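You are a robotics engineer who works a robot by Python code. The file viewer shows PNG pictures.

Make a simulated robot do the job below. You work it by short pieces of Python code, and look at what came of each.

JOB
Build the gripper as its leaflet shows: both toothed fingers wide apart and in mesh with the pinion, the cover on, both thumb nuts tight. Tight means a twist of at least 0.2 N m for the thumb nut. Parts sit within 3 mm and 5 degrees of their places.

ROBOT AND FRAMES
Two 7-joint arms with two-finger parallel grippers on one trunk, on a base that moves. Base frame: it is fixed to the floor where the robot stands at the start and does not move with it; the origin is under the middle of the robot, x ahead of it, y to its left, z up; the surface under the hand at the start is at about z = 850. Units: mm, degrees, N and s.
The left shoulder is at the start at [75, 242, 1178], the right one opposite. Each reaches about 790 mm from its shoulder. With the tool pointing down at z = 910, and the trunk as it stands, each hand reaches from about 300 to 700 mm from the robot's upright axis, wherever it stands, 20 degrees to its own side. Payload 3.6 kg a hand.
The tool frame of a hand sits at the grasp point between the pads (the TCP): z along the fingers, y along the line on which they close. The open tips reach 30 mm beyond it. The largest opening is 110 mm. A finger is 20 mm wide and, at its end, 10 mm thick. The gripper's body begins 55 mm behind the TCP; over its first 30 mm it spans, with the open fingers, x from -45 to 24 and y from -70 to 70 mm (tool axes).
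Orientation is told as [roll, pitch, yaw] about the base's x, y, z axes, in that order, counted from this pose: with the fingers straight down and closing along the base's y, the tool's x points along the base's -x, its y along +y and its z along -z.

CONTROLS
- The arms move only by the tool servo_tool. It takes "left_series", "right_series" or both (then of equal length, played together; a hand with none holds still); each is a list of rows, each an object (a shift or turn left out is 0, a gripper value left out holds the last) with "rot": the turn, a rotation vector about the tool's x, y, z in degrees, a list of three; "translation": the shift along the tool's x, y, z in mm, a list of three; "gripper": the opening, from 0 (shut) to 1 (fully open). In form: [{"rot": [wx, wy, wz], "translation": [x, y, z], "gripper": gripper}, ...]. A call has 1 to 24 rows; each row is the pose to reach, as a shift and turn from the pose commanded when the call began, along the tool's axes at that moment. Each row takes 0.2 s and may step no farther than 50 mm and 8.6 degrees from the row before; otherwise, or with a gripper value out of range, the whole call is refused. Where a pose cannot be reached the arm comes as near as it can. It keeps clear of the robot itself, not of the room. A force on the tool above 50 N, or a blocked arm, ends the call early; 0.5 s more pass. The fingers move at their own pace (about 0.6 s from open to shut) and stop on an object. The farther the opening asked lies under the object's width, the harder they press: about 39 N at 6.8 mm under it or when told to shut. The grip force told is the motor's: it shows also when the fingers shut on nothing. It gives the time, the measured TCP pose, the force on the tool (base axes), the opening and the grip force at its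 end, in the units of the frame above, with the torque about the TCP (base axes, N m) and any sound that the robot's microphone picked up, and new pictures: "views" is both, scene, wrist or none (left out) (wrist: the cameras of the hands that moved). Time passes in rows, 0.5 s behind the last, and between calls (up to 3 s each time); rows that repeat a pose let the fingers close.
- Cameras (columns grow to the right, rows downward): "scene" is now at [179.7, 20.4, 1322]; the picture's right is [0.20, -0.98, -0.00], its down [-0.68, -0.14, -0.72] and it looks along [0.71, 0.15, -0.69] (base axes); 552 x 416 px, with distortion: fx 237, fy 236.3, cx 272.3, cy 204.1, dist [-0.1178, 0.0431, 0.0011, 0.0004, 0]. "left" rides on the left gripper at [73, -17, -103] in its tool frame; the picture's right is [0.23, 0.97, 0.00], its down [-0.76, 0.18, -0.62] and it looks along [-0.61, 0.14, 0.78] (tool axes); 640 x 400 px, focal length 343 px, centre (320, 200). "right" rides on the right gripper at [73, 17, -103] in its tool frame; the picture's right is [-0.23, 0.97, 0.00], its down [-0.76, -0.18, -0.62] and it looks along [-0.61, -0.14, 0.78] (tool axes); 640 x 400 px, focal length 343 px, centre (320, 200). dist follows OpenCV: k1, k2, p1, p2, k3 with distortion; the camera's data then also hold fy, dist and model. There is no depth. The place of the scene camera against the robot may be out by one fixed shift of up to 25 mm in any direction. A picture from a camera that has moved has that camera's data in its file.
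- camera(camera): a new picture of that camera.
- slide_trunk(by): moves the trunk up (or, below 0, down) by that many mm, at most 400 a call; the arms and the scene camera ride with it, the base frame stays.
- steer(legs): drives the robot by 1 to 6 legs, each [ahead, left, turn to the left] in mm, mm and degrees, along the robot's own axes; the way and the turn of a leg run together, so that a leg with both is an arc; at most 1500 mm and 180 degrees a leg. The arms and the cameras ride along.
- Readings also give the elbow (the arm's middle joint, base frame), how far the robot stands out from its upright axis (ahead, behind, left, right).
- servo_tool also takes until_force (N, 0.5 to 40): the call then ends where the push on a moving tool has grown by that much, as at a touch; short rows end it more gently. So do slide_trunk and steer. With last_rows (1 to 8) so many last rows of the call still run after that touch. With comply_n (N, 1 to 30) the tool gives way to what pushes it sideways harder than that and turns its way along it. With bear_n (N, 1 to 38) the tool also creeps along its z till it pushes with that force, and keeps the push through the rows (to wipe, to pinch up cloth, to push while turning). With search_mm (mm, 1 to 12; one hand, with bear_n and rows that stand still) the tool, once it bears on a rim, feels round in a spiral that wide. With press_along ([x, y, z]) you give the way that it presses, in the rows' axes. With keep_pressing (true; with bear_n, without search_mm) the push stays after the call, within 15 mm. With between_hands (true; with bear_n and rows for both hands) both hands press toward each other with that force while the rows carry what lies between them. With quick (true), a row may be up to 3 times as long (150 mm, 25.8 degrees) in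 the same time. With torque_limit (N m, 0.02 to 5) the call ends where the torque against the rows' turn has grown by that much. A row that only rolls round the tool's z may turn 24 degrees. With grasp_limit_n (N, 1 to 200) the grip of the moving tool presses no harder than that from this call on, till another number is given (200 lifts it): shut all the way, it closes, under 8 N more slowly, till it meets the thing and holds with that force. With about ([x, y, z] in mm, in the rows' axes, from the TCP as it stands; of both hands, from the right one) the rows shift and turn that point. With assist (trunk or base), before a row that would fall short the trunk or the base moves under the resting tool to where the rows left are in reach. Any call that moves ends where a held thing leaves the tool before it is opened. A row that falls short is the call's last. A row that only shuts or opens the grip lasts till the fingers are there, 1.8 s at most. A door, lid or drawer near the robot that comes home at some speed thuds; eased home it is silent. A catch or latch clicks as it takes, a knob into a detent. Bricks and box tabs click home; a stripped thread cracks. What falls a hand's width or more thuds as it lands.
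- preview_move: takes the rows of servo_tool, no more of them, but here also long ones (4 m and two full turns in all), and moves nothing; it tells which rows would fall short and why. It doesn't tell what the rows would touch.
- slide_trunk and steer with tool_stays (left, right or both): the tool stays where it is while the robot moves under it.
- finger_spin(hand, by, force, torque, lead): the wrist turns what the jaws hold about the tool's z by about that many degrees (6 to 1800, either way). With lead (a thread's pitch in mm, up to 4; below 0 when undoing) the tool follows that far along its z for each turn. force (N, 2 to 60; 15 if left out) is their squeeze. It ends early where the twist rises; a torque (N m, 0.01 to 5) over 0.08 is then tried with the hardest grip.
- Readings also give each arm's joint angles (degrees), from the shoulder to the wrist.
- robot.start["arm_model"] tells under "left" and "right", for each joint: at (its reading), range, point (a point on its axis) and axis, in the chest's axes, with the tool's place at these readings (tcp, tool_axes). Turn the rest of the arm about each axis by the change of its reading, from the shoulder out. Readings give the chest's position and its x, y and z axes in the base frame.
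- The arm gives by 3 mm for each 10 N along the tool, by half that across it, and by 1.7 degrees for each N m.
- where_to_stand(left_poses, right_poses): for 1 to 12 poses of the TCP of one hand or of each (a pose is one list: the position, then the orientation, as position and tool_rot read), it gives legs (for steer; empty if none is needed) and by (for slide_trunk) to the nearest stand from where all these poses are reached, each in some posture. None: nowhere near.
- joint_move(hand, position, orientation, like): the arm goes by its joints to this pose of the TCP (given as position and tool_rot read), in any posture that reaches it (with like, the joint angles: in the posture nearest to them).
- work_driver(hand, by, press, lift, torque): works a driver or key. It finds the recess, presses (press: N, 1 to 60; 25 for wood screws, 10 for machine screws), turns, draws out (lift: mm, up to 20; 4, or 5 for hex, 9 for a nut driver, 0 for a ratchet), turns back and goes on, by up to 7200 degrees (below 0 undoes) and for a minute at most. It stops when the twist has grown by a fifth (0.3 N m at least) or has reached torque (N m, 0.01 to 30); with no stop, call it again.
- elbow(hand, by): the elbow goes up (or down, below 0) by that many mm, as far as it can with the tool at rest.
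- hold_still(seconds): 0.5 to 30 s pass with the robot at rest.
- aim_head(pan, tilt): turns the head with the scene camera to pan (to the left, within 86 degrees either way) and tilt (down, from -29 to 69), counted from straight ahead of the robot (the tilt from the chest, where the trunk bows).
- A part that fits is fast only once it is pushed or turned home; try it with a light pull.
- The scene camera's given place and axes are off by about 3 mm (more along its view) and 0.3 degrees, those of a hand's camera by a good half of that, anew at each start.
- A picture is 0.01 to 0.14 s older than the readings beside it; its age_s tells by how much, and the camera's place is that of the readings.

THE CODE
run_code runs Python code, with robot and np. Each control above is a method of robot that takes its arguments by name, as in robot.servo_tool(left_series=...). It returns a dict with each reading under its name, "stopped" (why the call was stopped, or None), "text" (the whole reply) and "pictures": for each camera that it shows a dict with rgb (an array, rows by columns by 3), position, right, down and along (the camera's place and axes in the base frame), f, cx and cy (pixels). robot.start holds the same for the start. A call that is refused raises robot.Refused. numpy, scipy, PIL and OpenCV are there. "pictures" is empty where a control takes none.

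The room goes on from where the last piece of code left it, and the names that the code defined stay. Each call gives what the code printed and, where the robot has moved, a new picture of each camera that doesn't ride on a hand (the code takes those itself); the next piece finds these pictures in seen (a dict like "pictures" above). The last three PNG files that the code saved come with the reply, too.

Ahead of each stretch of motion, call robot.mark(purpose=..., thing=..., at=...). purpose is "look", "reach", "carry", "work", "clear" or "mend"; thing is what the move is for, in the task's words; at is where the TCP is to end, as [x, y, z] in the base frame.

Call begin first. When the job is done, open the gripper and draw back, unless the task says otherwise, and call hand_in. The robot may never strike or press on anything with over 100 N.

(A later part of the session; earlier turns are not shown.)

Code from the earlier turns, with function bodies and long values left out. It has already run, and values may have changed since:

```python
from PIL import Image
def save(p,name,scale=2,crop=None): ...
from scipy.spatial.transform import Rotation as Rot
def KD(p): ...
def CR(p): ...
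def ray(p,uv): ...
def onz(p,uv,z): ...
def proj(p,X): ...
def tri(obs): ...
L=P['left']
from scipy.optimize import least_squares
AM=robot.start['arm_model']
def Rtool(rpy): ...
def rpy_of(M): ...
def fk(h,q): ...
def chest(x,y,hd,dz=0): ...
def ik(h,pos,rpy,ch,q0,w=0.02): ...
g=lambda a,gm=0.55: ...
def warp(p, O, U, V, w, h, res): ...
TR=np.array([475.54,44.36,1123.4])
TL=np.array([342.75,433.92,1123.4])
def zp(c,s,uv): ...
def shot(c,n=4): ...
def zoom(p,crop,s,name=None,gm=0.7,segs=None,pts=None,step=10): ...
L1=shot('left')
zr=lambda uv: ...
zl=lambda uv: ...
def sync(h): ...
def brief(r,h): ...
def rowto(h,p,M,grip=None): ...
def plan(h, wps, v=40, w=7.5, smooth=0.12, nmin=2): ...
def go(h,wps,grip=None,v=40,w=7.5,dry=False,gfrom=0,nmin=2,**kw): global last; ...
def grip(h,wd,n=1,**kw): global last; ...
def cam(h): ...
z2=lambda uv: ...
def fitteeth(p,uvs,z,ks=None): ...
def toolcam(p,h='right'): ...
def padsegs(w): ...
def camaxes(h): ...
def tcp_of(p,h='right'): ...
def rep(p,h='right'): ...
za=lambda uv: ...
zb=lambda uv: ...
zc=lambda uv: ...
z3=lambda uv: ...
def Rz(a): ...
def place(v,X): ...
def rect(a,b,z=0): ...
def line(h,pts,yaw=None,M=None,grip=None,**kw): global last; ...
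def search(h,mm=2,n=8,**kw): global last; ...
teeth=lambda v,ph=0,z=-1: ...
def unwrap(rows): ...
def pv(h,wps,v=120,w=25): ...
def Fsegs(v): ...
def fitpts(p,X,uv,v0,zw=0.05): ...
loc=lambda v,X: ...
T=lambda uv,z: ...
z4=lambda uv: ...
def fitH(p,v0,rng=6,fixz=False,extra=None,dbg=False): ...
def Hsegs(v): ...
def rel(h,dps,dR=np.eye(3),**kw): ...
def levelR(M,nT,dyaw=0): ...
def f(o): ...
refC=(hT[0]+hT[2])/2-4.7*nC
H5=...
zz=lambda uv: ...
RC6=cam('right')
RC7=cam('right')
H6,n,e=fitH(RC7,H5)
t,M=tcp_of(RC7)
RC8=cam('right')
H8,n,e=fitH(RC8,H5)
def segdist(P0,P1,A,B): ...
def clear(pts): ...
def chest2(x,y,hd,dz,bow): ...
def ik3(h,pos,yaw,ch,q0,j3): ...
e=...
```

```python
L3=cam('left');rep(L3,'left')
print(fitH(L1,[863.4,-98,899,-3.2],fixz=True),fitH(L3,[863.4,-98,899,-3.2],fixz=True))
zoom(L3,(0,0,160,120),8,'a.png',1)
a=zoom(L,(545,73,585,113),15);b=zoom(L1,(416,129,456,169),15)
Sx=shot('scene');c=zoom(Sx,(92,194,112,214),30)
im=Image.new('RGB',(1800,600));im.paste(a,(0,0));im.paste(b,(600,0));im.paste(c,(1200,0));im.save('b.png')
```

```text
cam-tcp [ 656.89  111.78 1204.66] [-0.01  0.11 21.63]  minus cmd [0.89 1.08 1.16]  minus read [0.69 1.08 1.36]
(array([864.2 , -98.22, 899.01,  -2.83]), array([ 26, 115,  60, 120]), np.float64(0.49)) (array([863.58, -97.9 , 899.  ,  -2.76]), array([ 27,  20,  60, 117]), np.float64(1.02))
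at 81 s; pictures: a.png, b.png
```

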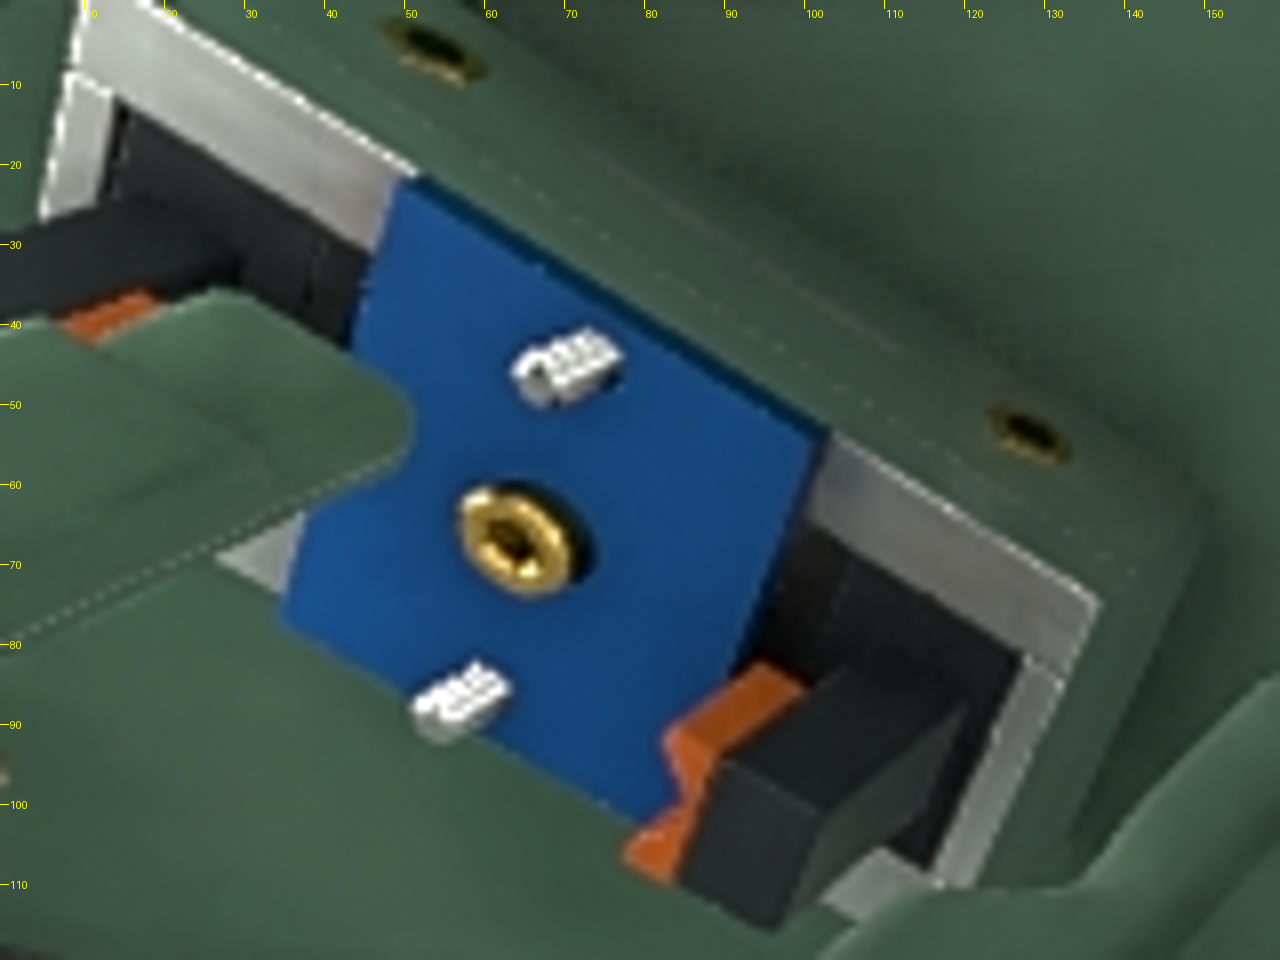

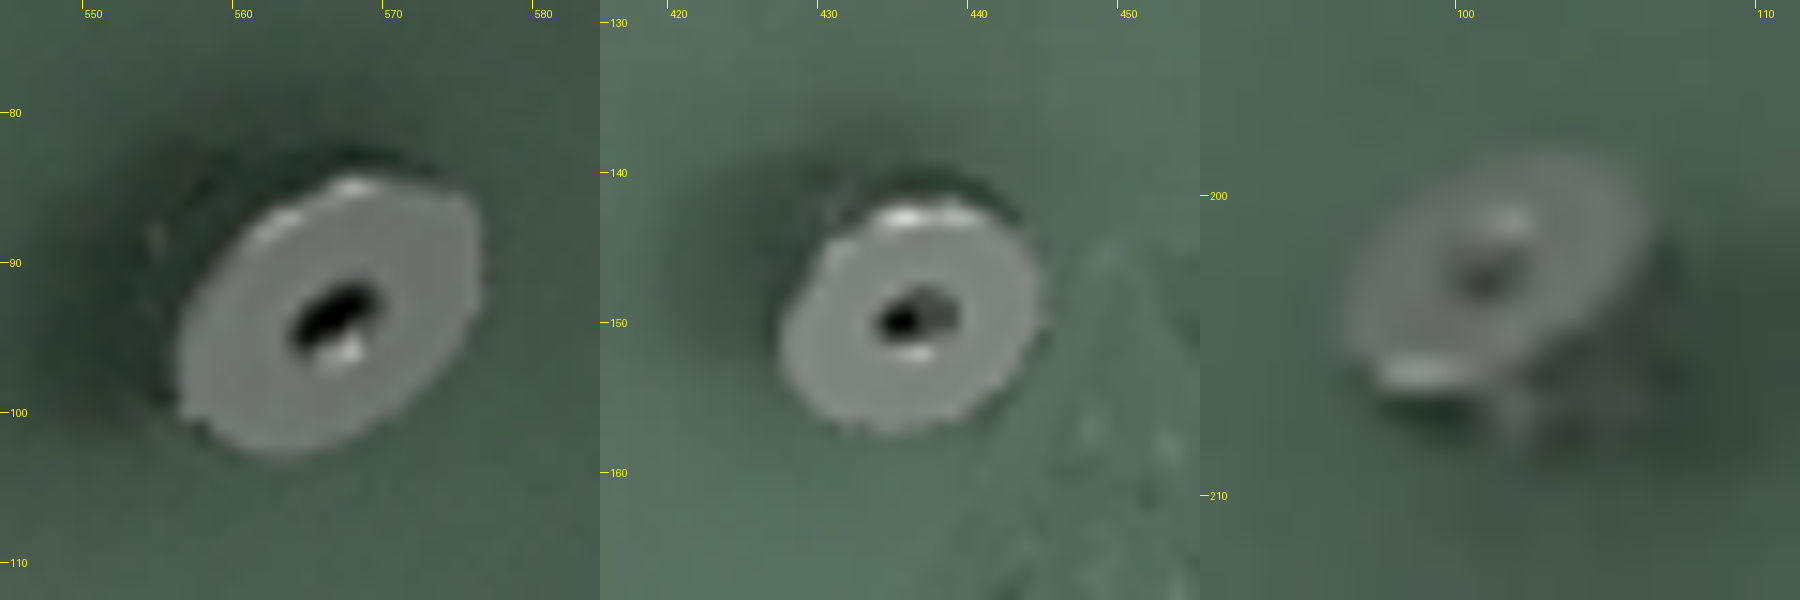

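```python
robot.mark(purpose='reach',thing='first thumb nut',at=[709,359,886])
last=robot.slide_trunk(by=115);print(last['text'])
sync('left');sync('right')
```

```text
time: 83.0
left_position: [656.4, 111.5, 1317.2]
left_tool_rot: [-0.1, -0.1, 21.8]
left_wrist_force: [-0.7, 0.1, -0.5]
left_torque: [0.01, 0.03, 0.02]
left_grip_width: 110.2
left_grip_force: 0.0
left_joint angles: [134.1, 30.9, -110.6, 85.9, 162.1, -116.0, 88.9]
left_elbow: [394.7, 227.6, 1470.5]
right_position: [865.6, -92.3, 1120.1]
right_tool_rot: [0.3, -0.1, -93.2]
right_wrist_force: [-0.3, 0.6, -0.5]
right_torque: [-0.01, 0.0, 0.0]
right_grip_width: 91.5
right_grip_force: 0.1
right_joint angles: [103.5, 8.7, -108.2, 53.1, -103.0, 99.2, -53.9]
right_elbow: [707.9, -336.1, 1336.1]
trunk travel left (down, up): [-410.0, 353.0]
robot x, y, heading: [284.4, -222.1, 21.4]
stands out: [659.0, 312.0, 454.0, 337.0]
chest position: [308.3, -214.0, 1297.6]
chest axes: [[0.9278, 0.3669, -0.0682], [-0.3678, 0.9299, -0.0001], [0.0634, 0.0251, 0.9977]]
head pan, tilt: [-8.0, 49.9]
at 83 s; pictures: scene
```

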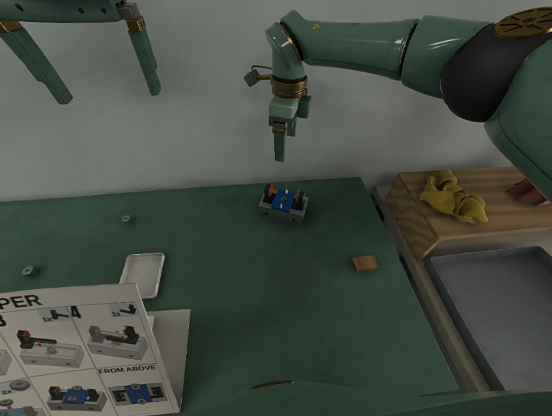

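```python
q0=np.array(last['left_joint angles'])
for stand in [(284,-222,-10),(284,-222,-20),(275,-195,-15),(275,-195,-25),(265,-165,-25)]:
    ch=chest2(*stand,116,3.9);sh=ch[0]+ch[1]@np.array(AM['left']['point'][1]);print(stand,sh.round(0),'to leaflet',round(segdist(sh,sh+1e-3,TR,TL)))
    for pos,yaw in (([490,519,886],60),([709,359,886],20),([836,-92,938],0),([894,-96,938],0)):
        out=[]
        for j3 in (-70,-100,-130):
            best=None
            for j1 in (50,90):
                q,e,pts=ik3('left',pos,yaw,ch,np.array([j1,70,j3,55,125,-80,50.]),j3)
                if best is None or e+.1*abs(q[2]-j3)<best[0]: best=(e+.1*abs(q[2]-j3),q,e,pts)
            out.append((best[1].round(0).astype(int).tolist(),round(float(best[2])),clear(best[3])[:2]))
        print('  ',pos,round(np.linalg.norm(np.array(pos)+[0,0,190]-sh)),out)
```

```text
(284, -222, -10) [ 369.    8. 1296.] to leaflet 206
   [490, 519, 886] 569 [([23, 93, -97, 56, 164, -44, 12], 15, [163, 121]), ([52, 94, -123, 56, 164, -44, 11], 10, [162, 115]), ([75, 95, -144, 53, 164, -47, 10], 5, [156, 109])]
   [709, 359, 886] 536 [([39, 80, -70, 66, 115, -65, 30], 0, [132, 139]), ([63, 80, -100, 66, 120, -60, 27], 0, [144, 157]), ([86, 78, -130, 66, 127, -54, 23], 0, [156, 176])]
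   [836, -92, 938] 506 [([63, 33, -70, 77, 97, -104, 83], 0, [108, 175]), ([80, 34, -100, 77, 107, -84, 79], 0, [144, 220]), ([97, 28, -130, 77, 120, -63, 71], 0, [172, 264])]
   [894, -96, 938] 561 [([68, 23, -70, 54, 96, -100, 69], 0, [118, 186]), ([81, 24, -100, 54, 113, -84, 65], 0, [144, 220]), ([93, 19, -130, 54, 134, -68, 56], 0, [166, 253])]
(284, -222, -20) [ 408.  -10. 1296.] to leaflet 193
   [490, 519, 886] 579 [([170, 135, -76, 43, 39, -110, 16], 0, [15, 34]), ([150, 135, -100, 44, 72, -102, 26], 0, [15, 2]), ([126, 128, -130, 44, 109, -79, 26], 0, [71, 44])]
   [709, 359, 886] 525 [([18, 93, -70, 70, 132, -47, 16], 0, [169, 203]), ([50, 93, -100, 70, 130, -48, 18], 0, [167, 197]), ([83, 93, -130, 70, 127, -51, 20], 0, [164, 190])]
   [836, -92, 938] 467 [([59, 50, -70, 90, 98, -99, 88], 0, [128, 210]), ([79, 51, -100, 90, 104, -82, 85], 0, [155, 250]), ([99, 45, -130, 90, 111, -63, 79], 0, [175, 289])]
   [894, -96, 938] 521 [([64, 42, -70, 71, 99, -98, 77], 0, [132, 217]), ([80, 43, -100, 71, 110, -81, 73], 0, [156, 253]), ([96, 38, -130, 71, 124, -64, 65], 0, [175, 290])]
(275, -195, -15) [ 380.   27. 1296.] to leaflet 198
   [490, 519, 886] 550 [([58, 101, -132, 64, 164, -39, 9], 9, [177, 125]), ([66, 101, -138, 62, 164, -41, 9], 5, [173, 121]), ([72, 101, -143, 60, 164, -43, 9], 2, [169, 118])]
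   [709, 359, 886] 517 [([32, 87, -70, 73, 116, -57, 32], 0, [153, 171]), ([60, 87, -100, 73, 118, -55, 31], 0, [157, 177]), ([87, 86, -130, 73, 121, -53, 30], 0, [161, 185])]
   [836, -92, 938] 500 [([62, 36, -70, 79, 97, -103, 86], 0, [116, 193]), ([80, 38, -100, 79, 106, -83, 83], 0, [149, 236]), ([97, 31, -130, 79, 119, -63, 75], 0, [172, 275])]
   [894, -96, 938] 554 [([67, 28, -70, 57, 97, -100, 73], 0, [122, 199]), ([81, 29, -100, 57, 113, -83, 69], 0, [147, 233]), ([93, 23, -130, 57, 132, -67, 60], 0, [167, 265])]
(275, -195, -25) [ 417.    5. 1296.] to leaflet 187
   [490, 519, 886] 564 [([167, 141, -70, 53, 42, -116, 18], 0, [10, 50]), ([140, 143, -100, 53, 81, -101, 32], 0, [34, 7]), ([114, 134, -130, 53, 114, -73, 28], 0, [92, 54])]
   [709, 359, 886] 509 [([7, 98, -70, 76, 141, -37, 11], 0, [177, 236]), ([44, 97, -100, 76, 132, -41, 17], 0, [175, 222]), ([83, 100, -130, 76, 122, -49, 24], 0, [168, 199])]
   [836, -92, 938] 462 [([58, 53, -70, 91, 99, -97, 91], 0, [136, 228]), ([79, 54, -100, 91, 103, -81, 88], 0, [158, 265]), ([99, 48, -130, 91, 110, -63, 83], 0, [174, 298])]
   [894, -96, 938] 516 [([63, 46, -70, 74, 100, -97, 80], 0, [138, 232]), ([80, 47, -100, 74, 109, -81, 76], 0, [158, 266]), ([97, 42, -130, 74, 122, -64, 69], 0, [173, 300])]
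(265, -165, -25) [ 407.   35. 1296.] to leaflet 186
   [490, 519, 886] 538 [([170, 147, -75, 64, 48, -124, 26], 1, [5, 67]), ([136, 147, -106, 64, 86, -101, 41], 1, [62, 11]), ([109, 136, -130, 65, 111, -69, 36], 0, [111, 55])]
   [709, 359, 886] 494 [([12, 98, -70, 81, 130, -37, 23], 0, [177, 235]), ([48, 97, -100, 81, 122, -43, 28], 0, [174, 221]), ([86, 100, -130, 81, 115, -50, 34], 0, [168, 199])]
   [836, -92, 938] 478 [([60, 48, -70, 86, 99, -99, 92], 0, [133, 227]), ([80, 49, -100, 86, 105, -82, 88], 0, [157, 265]), ([98, 43, -130, 86, 114, -63, 82], 0, [173, 297])]
   [894, -96, 938] 532 [([64, 40, -70, 67, 100, -98, 80], 0, [135, 229]), ([81, 41, -100, 67, 111, -82, 76], 0, [156, 262]), ([95, 36, -130, 67, 126, -65, 68], 0, [170, 293])]
at 83 s; pictures: none, as the robot has not moved
```

```python
for stand in [(167,88,60),(160,110,55),(150,140,55)]:
    ch=chest2(*stand,116,3.9);sh=ch[0]+ch[1]@np.array(AM['right']['point'][1]);print(stand,sh.round(0),'to leaflet',round(segdist(sh,sh+1e-3,TR,TL)))
    for pos,yaw in (([490,519,886],-55),([709,359,886],-90),([836,-92,938],-138),([894,-96,938],-138)):
        out=[]
        for j3 in (-70,-100,-130):
            q,e,pts=ik3('right',pos,yaw,ch,np.array([80,40,j3,55,-110,80,-20.]),j3)
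            out.append((q.round(0).astype(int).tolist(),round(float(e)),clear(pts)[:2]))
        print('  ',pos,round(np.linalg.norm(np.array(pos)+[0,0,190]-sh)),out)
print(tri([(L,(566.3,93.7)),(L1,(640,91))]),onz(L,(566.3,93.7),862.5))
def legs_to(goal,n=2):
    x,y,hd=last['robot x, y, heading'];d=(np.array(goal[:2])-[x,y])/n;th=(goal[2]-hd)/n;out=[]
    for i in range(n):
        v=Rz(-(hd+th*(i+.5)))[:2,:2]@d/np.sinc(th/360);out.append([float(v[0]),float(v[1]),float(th)])
    return out
print(legs_to((160,110,58)))
```

```text
(167, 88, 60) [ 398.    5. 1296.] to leaflet 193
   [490, 519, 886] 566 [([61, 5, -70, 51, -155, 98, -52], 0, [82, 116]), ([74, 6, -100, 51, -122, 81, -40], 0, [117, 149]), ([86, 0, -130, 51, -86, 64, -35], 0, [143, 153])]
   [709, 359, 886] 520 [([57, 43, -70, 72, -140, 91, -30], 0, [118, 199]), ([74, 44, -100, 72, -118, 74, -20], 0, [143, 232]), ([90, 39, -130, 72, -93, 57, -15], 0, [162, 262])]
   [836, -92, 938] 479 [([13, 106, -70, 86, -65, 40, -27], 0, [193, 339]), ([57, 105, -100, 86, -88, 53, -22], 0, [192, 335]), ([112, 114, -130, 86, -118, 79, -28], 0, [187, 315])]
   [894, -96, 938] 533 [([23, 97, -70, 67, -72, 56, -38], 0, [189, 330]), ([60, 96, -100, 67, -82, 61, -37], 0, [188, 327]), ([99, 99, -130, 67, -94, 68, -37], 0, [186, 320])]
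(160, 110, 55) [ 383.    8. 1296.] to leaflet 199
   [490, 519, 886] 567 [([61, 2, -70, 51, -157, 99, -54], 0, [73, 105]), ([74, 3, -100, 51, -123, 82, -42], 0, [111, 141]), ([86, -3, -130, 51, -87, 64, -37], 0, [140, 149])]
   [709, 359, 886] 527 [([58, 39, -70, 69, -142, 92, -34], 0, [109, 182]), ([74, 40, -100, 69, -118, 75, -24], 0, [137, 217]), ([90, 34, -130, 69, -91, 58, -19], 0, [159, 249])]
   [836, -92, 938] 493 [([25, 100, -70, 81, -81, 52, -27], 0, [196, 326]), ([63, 99, -100, 81, -93, 60, -26], 0, [194, 322]), ([105, 103, -130, 81, -108, 71, -28], 0, [191, 313])]
   [894, -96, 938] 548 [([35, 90, -70, 61, -87, 67, -41], 0, [186, 306]), ([65, 90, -100, 61, -86, 66, -41], 0, [186, 306]), ([95, 90, -130, 61, -86, 66, -41], 0, [186, 306])]
(150, 140, 55) [ 373.   38. 1296.] to leaflet 199
   [490, 519, 886] 542 [([58, 9, -70, 63, -159, 102, -52], 0, [74, 122]), ([74, 10, -100, 63, -126, 82, -37], 0, [117, 159]), ([88, 3, -130, 63, -91, 61, -30], 0, [151, 161])]
   [709, 359, 886] 514 [([56, 44, -70, 74, -140, 91, -34], 0, [110, 182]), ([74, 45, -100, 74, -119, 74, -24], 0, [139, 218]), ([90, 40, -130, 74, -95, 57, -19], 0, [161, 253])]
   [836, -92, 938] 509 [([21, 100, -70, 76, -73, 51, -36], 0, [191, 309]), ([60, 99, -100, 76, -86, 59, -34], 0, [188, 303]), ([104, 104, -130, 76, -104, 71, -35], 0, [183, 291])]
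   [894, -96, 938] 563 [([33, 89, -70, 53, -82, 68, -49], 0, [175, 277]), ([62, 89, -100, 53, -80, 67, -49], 0, [176, 278]), ([90, 88, -130, 53, -78, 66, -50], 0, [176, 279])]
(array([491.95, 523.87, 853.85]), [array([-0.5, -0.3]), array([0.2, 0.5])]) [490.44 517.77 862.5 ]
[[30.96726426340529, 175.35999289183587, 18.3], [84.46282451108087, 156.7677576499538, 18.3]]
at 83 s; pictures: none, as the robot has not moved
```

```python
robot.mark(purpose='reach',thing='first thumb nut',at=[490,518,886])
last=robot.aim_head(pan=-38,tilt=52)
last=robot.steer(legs=legs_to((157,118,55)));print(last['text'])
sync('left');sync('right')
RN0=cam('right');save(RN0,'a.png',2)
pv('right',[([491,518,935],-60),([491,518,884],-60)],60,15)
```

```text
time: 87.9
left_position: [281.0, 598.4, 1318.9]
left_tool_rot: [0.0, 0.0, 55.4]
left_wrist_force: [0.2, 0.0, 0.0]
left_torque: [-0.01, 0.04, 0.0]
left_grip_width: 110.2
left_grip_force: 0.0
left_joint angles: [134.2, 30.8, -110.6, 85.8, 162.4, -116.2, 88.9]
left_elbow: [-2.6, 546.7, 1470.0]
right_position: [568.9, 543.6, 1120.5]
right_tool_rot: [0.4, 0.0, -59.5]
right_wrist_force: [-0.6, 0.0, 0.0]
right_torque: [0.03, -0.01, 0.01]
right_grip_width: 91.5
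right_grip_force: 0.2
right_joint angles: [103.6, 8.8, -108.2, 53.4, -103.1, 99.2, -53.8]
right_elbow: [573.4, 253.5, 1338.1]
trunk travel left (down, up): [-410.0, 353.0]
robot x, y, heading: [160.1, 112.0, 55.4]
stands out: [658.0, 315.0, 453.0, 339.0]
chest position: [172.2, 133.5, 1296.7]
chest axes: [[0.5685, 0.8199, -0.0675], [-0.8218, 0.5698, 0.0004], [0.0388, 0.0553, 0.9977]]
head pan, tilt: [-38.1, 52.0]
6 every row is in reach
at 88 s; pictures: scene, a.png
```

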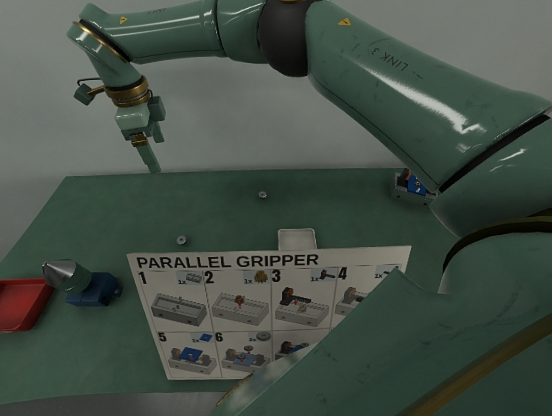

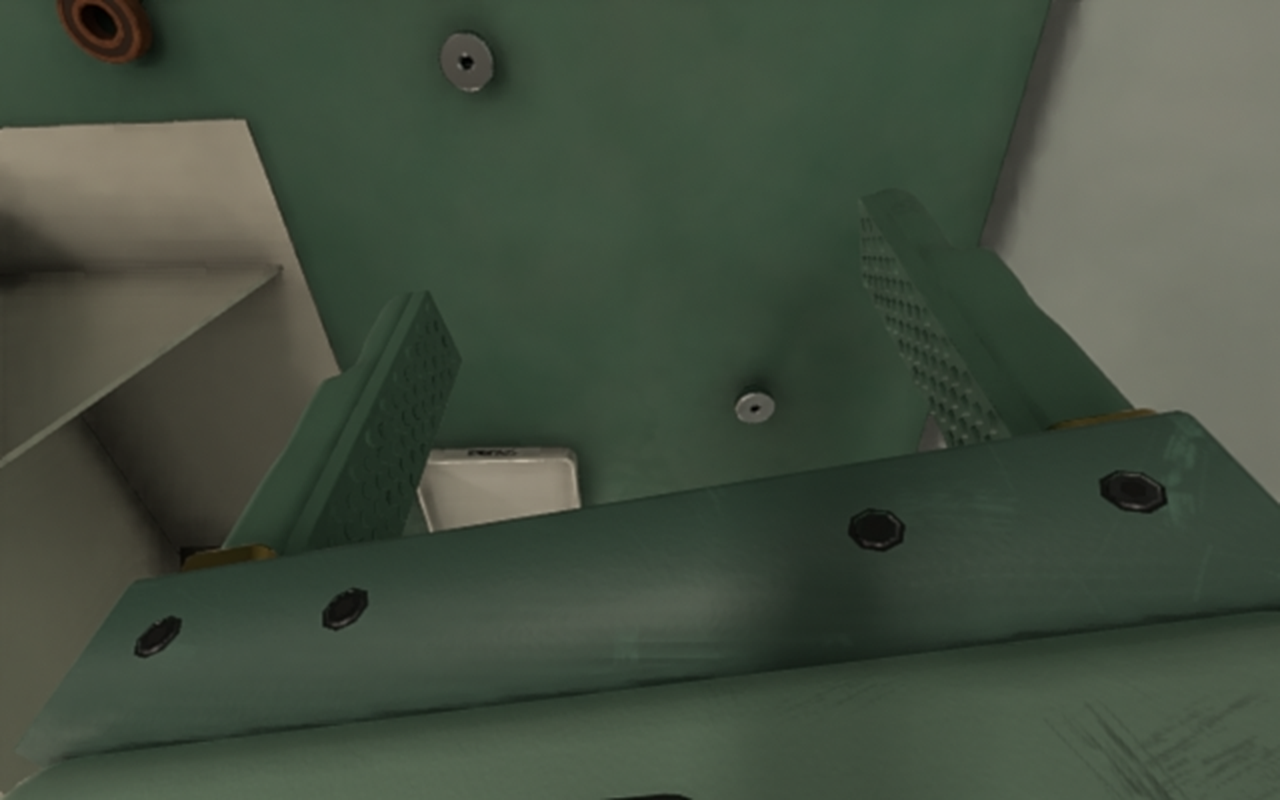

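```python
N1,e=tri([(L,(566.3,93.7)),(RN0,(233.3,30.5))]);print(N1,e,onz(RN0,(233.3,30.5),863))
N2,e=tri([(L,(394.8,198.3)),(L1,(436.3,149.6)),(RN0,(377.2,203.7))]);print(N2,e)
def armclear(h='right'):
    C=np.array(last['chest position']);A=np.array(last['chest axes']).T
    return clear(C+fk(h,last[h+'_joint angles'])[2]@A.T)
go('right',[([520,527,1000],-60),([491,518,925],-60)],grip=42)
print('clear',armclear())
RN1=cam('right');rep(RN1)
u=proj(RN1,[491,518,862])[0].astype(int);print(u)
zoom(RN1,(u[0]-45,u[1]-45,u[0]+45,u[1]+40),12,'a.png')
```

```text
[491.59 517.42 862.4 ] [array([-0.9,  0.8]), array([-1.1, -0.8])] [492.83 517.22 863.  ]
[710.31 359.04 862.22] [array([-0.2,  0.3]), array([-0.1,  0.4]), array([-0.7, -0.4])]
t 89.8 stop: None pos [490.8, 519.0, 923.4] rot [-0.1, -0.1, -60.0] F [0.2, 1.0, 0.9] T [0.0, -0.01, 0.02] w 41.7 gf 0.0 q [83.4, 5.7, -110.1, 60.1, -111.0, 78.7, -31.1] elb [558.0, 261.8, 1229.8]
  > right joints allow a turn about the tool's z of: [220.0, -140.0]
clear [141, 164, 170]
cam-tcp [492.48 518.13 924.79] [ -0.04  -0.06 -60.06]  minus cmd [ 1.48  0.13 -0.21]  minus read [ 1.68 -0.87  1.39]
[317 111]
at 90 s; pictures: scene, a.png
```

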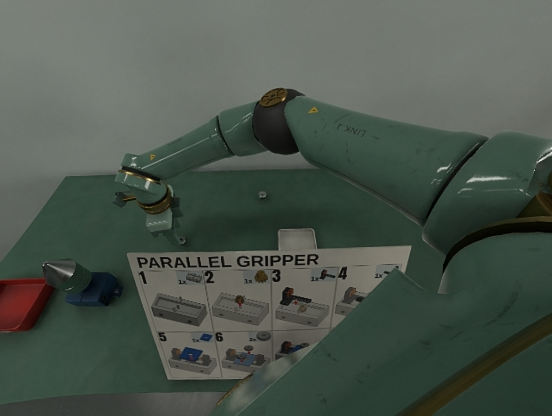

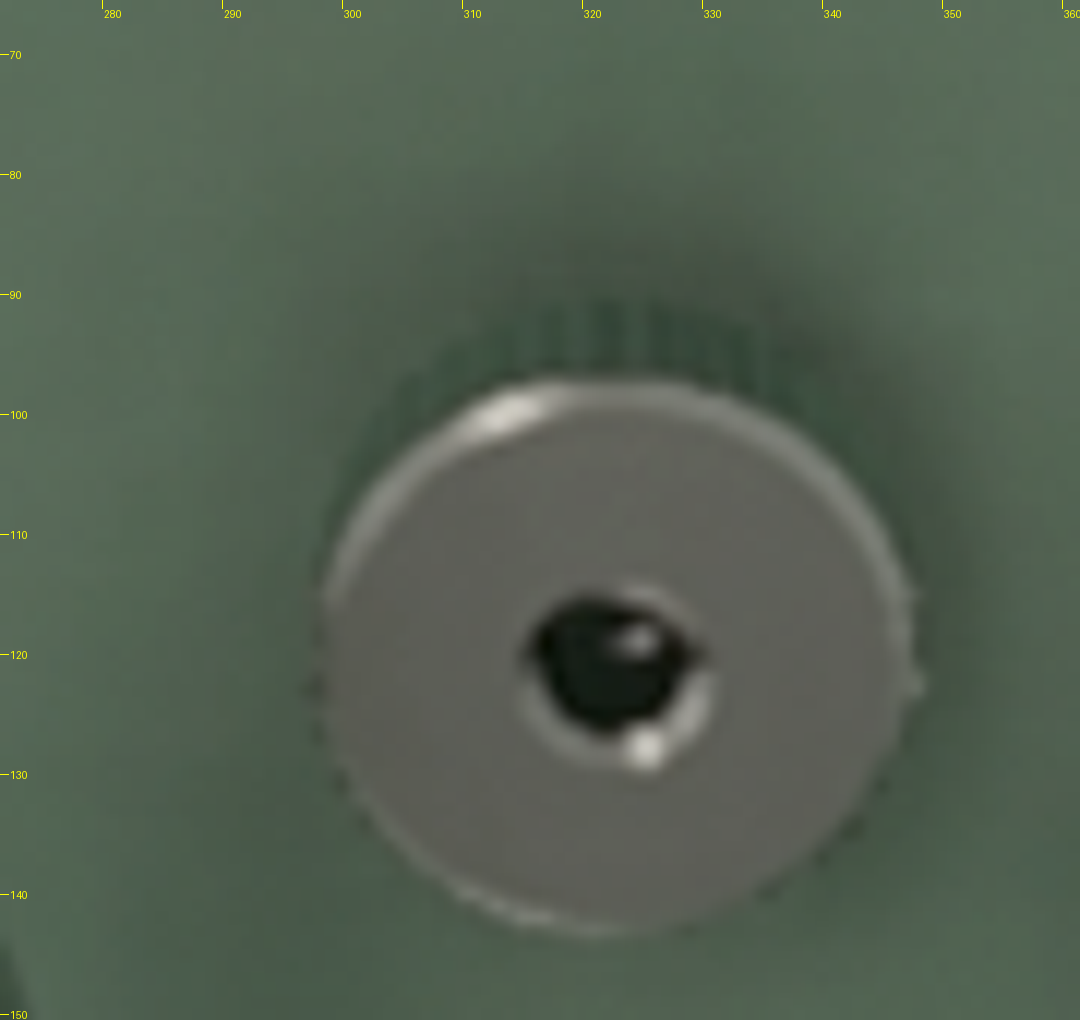

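```python
zz=lambda uv:zp((272,66),12,uv)
cu=zz((618,675))
for z in (860,862,864,866):
    c=onz(RN1,cu,z);print(z,c,np.linalg.norm(onz(RN1,zz((312,675)),z-.5)-onz(RN1,zz((922,675)),z-.5)))
print(tri([(RN1,cu),(L,(566.3,93.7))]),tri([(RN1,cu),(RN0,(233.3,30.5))]))
c=onz(RN1,cu,863);dv=RN1['position']-c;dv[2]=0;dv/=np.linalg.norm(dv)
for hh in (0,1,8,10,12,14): print(hh,proj(RN1,c+dv*12.2-[0,0,hh]))
print('seen',zz((610,380)),zz((610,300)))
z8=lambda uv:zp((200,0),5,uv)
for nm,X,uv in (('hub',[0,0],z8((619,454))),('stud',[-29.2,0],z8((382,537))),('stud',[29.2,0],z8((875,423)))):
    print(nm,min((np.linalg.norm(proj(RC8,place(H8,[X+[z]]))[0]-uv),z) for z in np.arange(5,25,.25)))
```

```text
860 [495.8  512.56 860.  ] 26.94360055871185
862 [495.51 513.48 862.  ] 26.622461100324372
864 [495.21 514.4  864.  ] 26.301321641936912
866 [494.91 515.32 866.  ] 25.98018218354938
(array([492.39, 515.47, 865.63]), [array([-4.7, -1.9]), array([-1.2,  1.9])]) (array([494.07, 519.55, 873.78]), [array([ 1., -1.]), array([-0.5,  0.6])])
0 [[322.66  99.08]]
1 [[322.65  98.29]]
8 [[322.58  92.94]]
10 [[322.56  91.48]]
12 [[322.54  90.03]]
14 [[322.52  88.62]]
seen (322.3333333333333, 97.16666666666667) (322.3333333333333, 90.5)
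hub (np.float64(0.05556461989136729), np.float64(10.25))
stud (np.float64(1.3719754789366114), np.float64(18.5))
stud (np.float64(0.17247502349637503), np.float64(18.0))
at 90 s; pictures: none, as the robot has not moved
```

```python
t,M=tcp_of(RN1)
cN=onz(RN1,cu,864.5);d=cN-(t+M@[0,1.1,0]);d[2]=887.5-t[2]
dR=levelR(M,np.array([0,0,-1.]),0);print(cN,d)
rel('right',[d*[.7,.7,.2],d*[1,1,.6],d*[1,1,.9],d],dR,grip=38)
RN2=cam('right');rep(RN2);print(armclear())
zoom(RN2,(262,92,382,202),10,'a.png',pts=[cN])
```

```text
[495.13 514.63 864.5 ] [  1.7   -4.05 -37.29]
t 90.9 stop: None pos [492.8, 513.4, 887.8] rot [-0.2, -0.1, -60.0] F [-0.1, 0.4, -0.2] T [0.01, -0.01, 0.0] w 37.6 gf 0.1 q [79.1, 4.4, -110.7, 55.6, -111.4, 75.4, -32.0] elb [549.2, 260.9, 1206.5]
  > right joints allow a turn about the tool's z of: [220.0, -140.0]
cam-tcp [493.83 514.52 887.5 ] [ -0.06  -0.06 -60.  ]  minus cmd [ 1.13  0.57 -0.21]  minus read [ 1.03  1.12 -0.3 ]
[126, 154, 175]
at 91 s; pictures: scene, a.png
```

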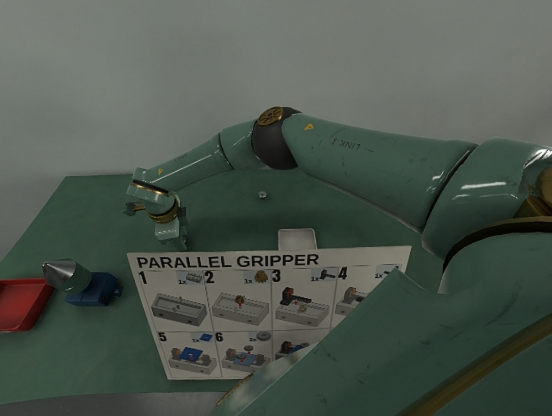

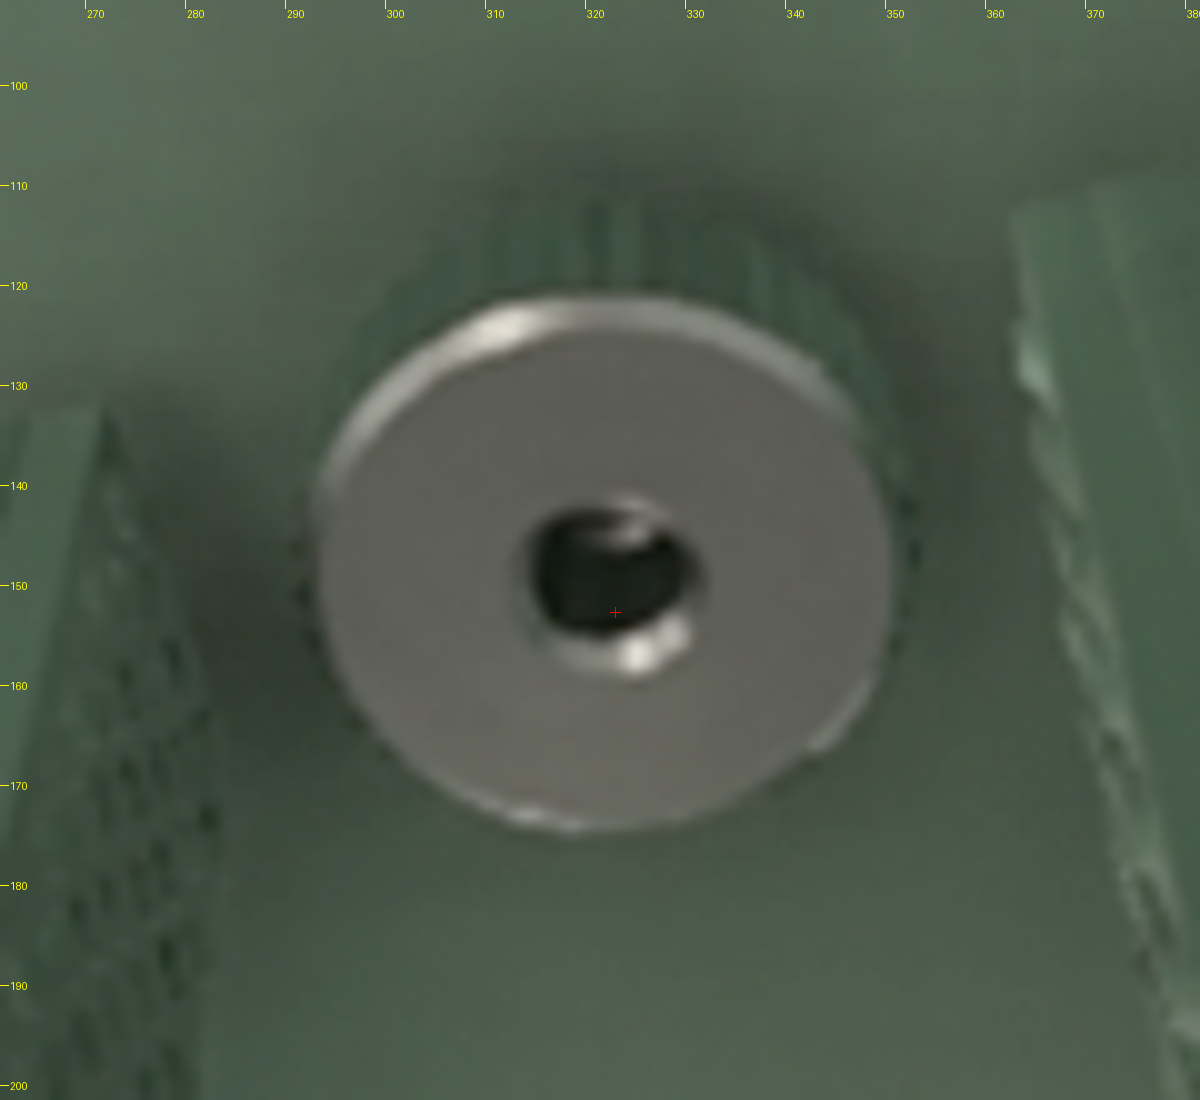

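```python
z3=lambda uv:zp((262,92),10,uv)
cu2=z3((609,584))
print(tri([(RN1,cu),(RN2,cu2)]))
t,M=tcp_of(RN2)
for z in (858,860,862,864):
    c=onz(RN2,cu2,z);D=np.linalg.norm(onz(RN2,z3((297,580)),z-1)-onz(RN2,z3((921,560)),z-1))
    dv=RN2['position']-c;dv[2]=0;dv/=np.linalg.norm(dv)
    hh=min((abs(proj(RN2,c+dv*D/2-[0,0,h_])[0][1]-z3((610,198))[1]),h_) for h_ in np.arange(4,16,.25))
    print(z,M.T@(c-t),D,hh)
```

```text
(array([497.04, 508.28, 850.8 ]), [array([-0.3,  0. ]), array([ 0.3, -0. ])])
858 [-2.82  0.46 29.5 ] 27.68982262820993 (np.float64(0.06008978052710745), np.float64(9.5))
860 [-1.68  0.71 27.5 ] 27.27343431801125 (np.float64(0.0405578896406098), np.float64(9.25))
862 [-0.54  0.96 25.5 ] 26.85704600781266 (np.float64(0.10481830652506119), np.float64(9.25))
864 [ 0.61  1.21 23.5 ] 26.44065769761398 (np.float64(0.001730014082752973), np.float64(9.0))
at 91 s; pictures: none, as the robot has not moved
```

```python
d=M@np.array([-1.2,-.3,4.5])
rel('right',[d*[1,1,.7],d])
RN3a=cam('right')
grip('right',0)
RN3=cam('right');rep(RN3)
zoom(RN3,(262,92,382,202),10,'a.png')
```

```text
t 91.7 stop: None pos [493.5, 512.6, 883.0] rot [-0.1, -0.1, -60.0] F [0.2, 0.4, -0.5] T [0.0, -0.02, 0.0] w 37.6 gf 0.1 q [78.5, 4.4, -110.7, 55.0, -111.5, 74.9, -32.2] elb [552.0, 256.2, 1204.9]
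  > right joints allow a turn about the tool's z of: [220.0, -140.0]
t 92.3 stop: None pos [493.9, 513.1, 883.3] rot [-0.2, -0.1, -60.0] F [-0.2, -0.3, 0.4] T [0.01, -0.02, 0.03] w 25.0 gf 38.5 q [78.5, 4.3, -110.7, 54.8, -111.4, 75.0, -32.4] elb [549.9, 260.9, 1204.6]
  > left_mean force: [-0.19, 0.03, -0.08]
  > right_mean force: [-0.36, -0.07, 0.11]
  > right joints allow a turn about the tool's z of: [220.0, -140.0]
cam-tcp [494.06 514.18 884.1 ] [ -0.16  -0.04 -59.99]  minus cmd [1.02 1.42 0.88]  minus read [0.16 1.08 0.8 ]
at 92 s; pictures: scene, a.png
```

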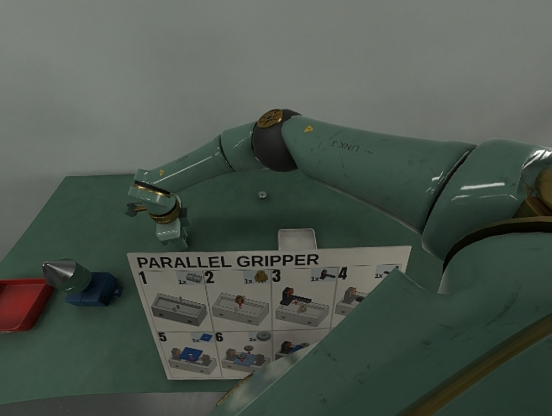

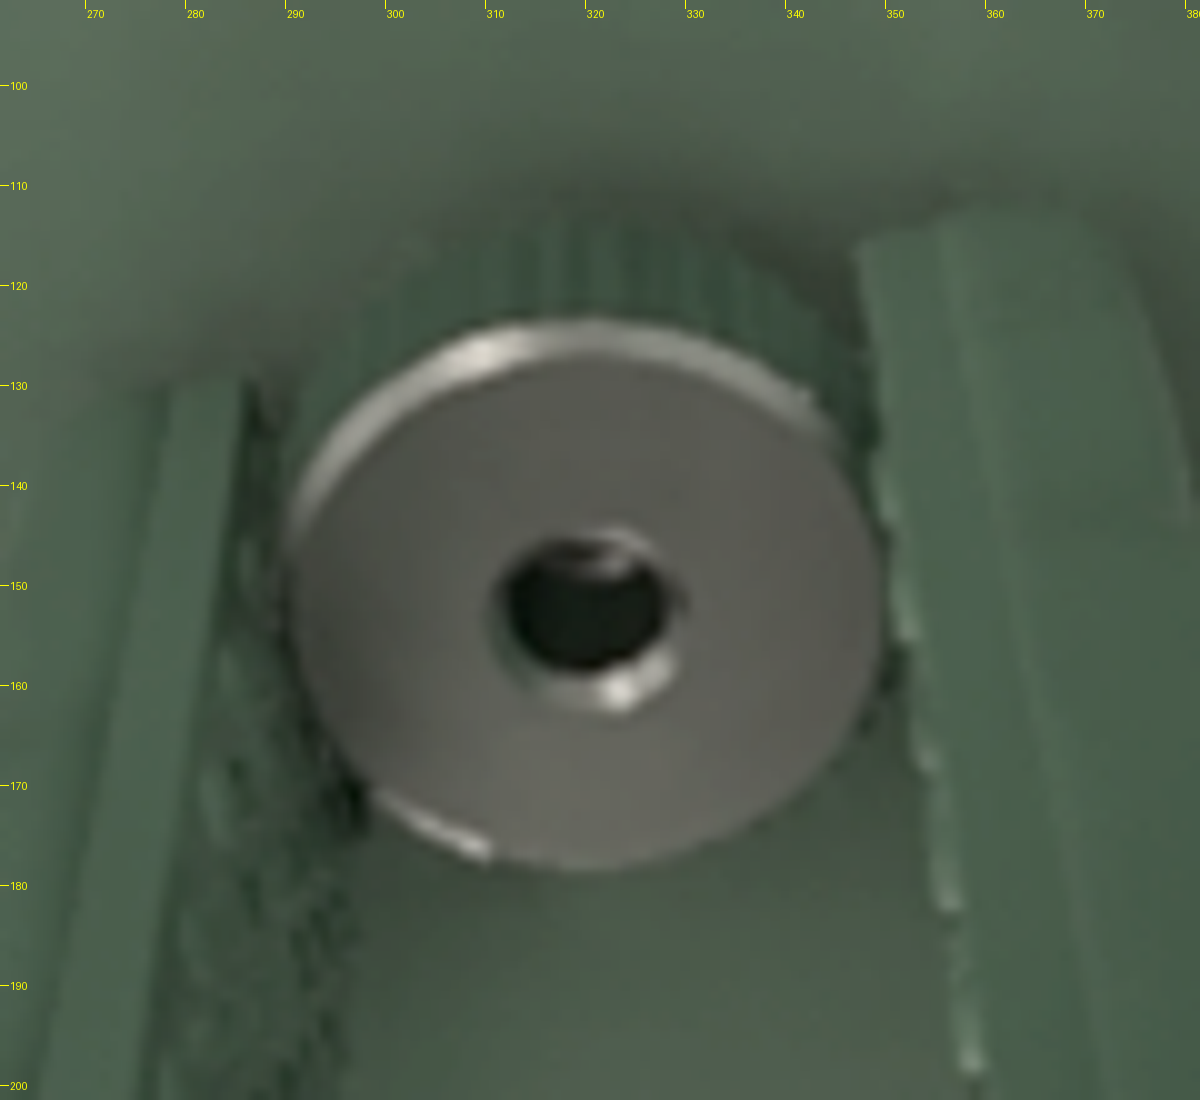

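```python
zoom(RN3a,(262,92,382,202),7,'c.png')
tN,MN=tcp_of(RN3);nN=MN.T@np.array([0,0,1.])
H=np.array([865,-93.5,898.5,-3.6]);sF=place(H,[29.2,0,0]);sN=place(H,[-29.2,0,0]);print(sF,sN)
wp=[([500,510,950],-60),([640,380,1020],-85),([880,-60,1010],-130),([sF[0],sF[1],995],-137)]
pv('right',wp+[([sF[0],sF[1],940],-137),([sF[0],sF[1],940],-232)],80,20)
robot.mark(purpose='carry',thing='first thumb nut',at=[894,-95,945])
go('right',wp,v=46);print(armclear())
RN4=cam('right');rep(RN4)
H4,n,e=fitH(RN4,H,rng=9);print(H4,n,e)
zoom(RN4,(170,0,470,230),4.6,'a.png',segs=Hsegs(H4))
zoom(RN4,(262,92,382,202),7,'b.png')
```

```text
[894.14 -95.33 898.5 ] [835.86 -91.67 898.5 ]
17 every row is in reach
t 96.6 stop: None pos [893.8, -94.7, 994.7] rot [0.2, -0.2, -137.1] F [0.3, 0.5, 0.1] T [0.02, 0.01, -0.03] w 25.0 gf 39.5 q [101.1, 97.2, -118.4, 66.6, -106.4, 83.4, -43.3] elb [631.2, -175.2, 1280.7]
  > right joints allow a turn about the tool's z of: [210.0, -130.0]
[188, 312, 440]
cam-tcp [894.23 -92.55 995.23] [   0.11   -0.12 -137.17]  minus cmd [0.09 2.78 0.23]  minus read [0.43 2.15 0.53]
[867.58 -94.19 897.84  -3.4 ] [22 81 72 39] 0.14
at 97 s; pictures: scene, c.png, a.png, b.png
```

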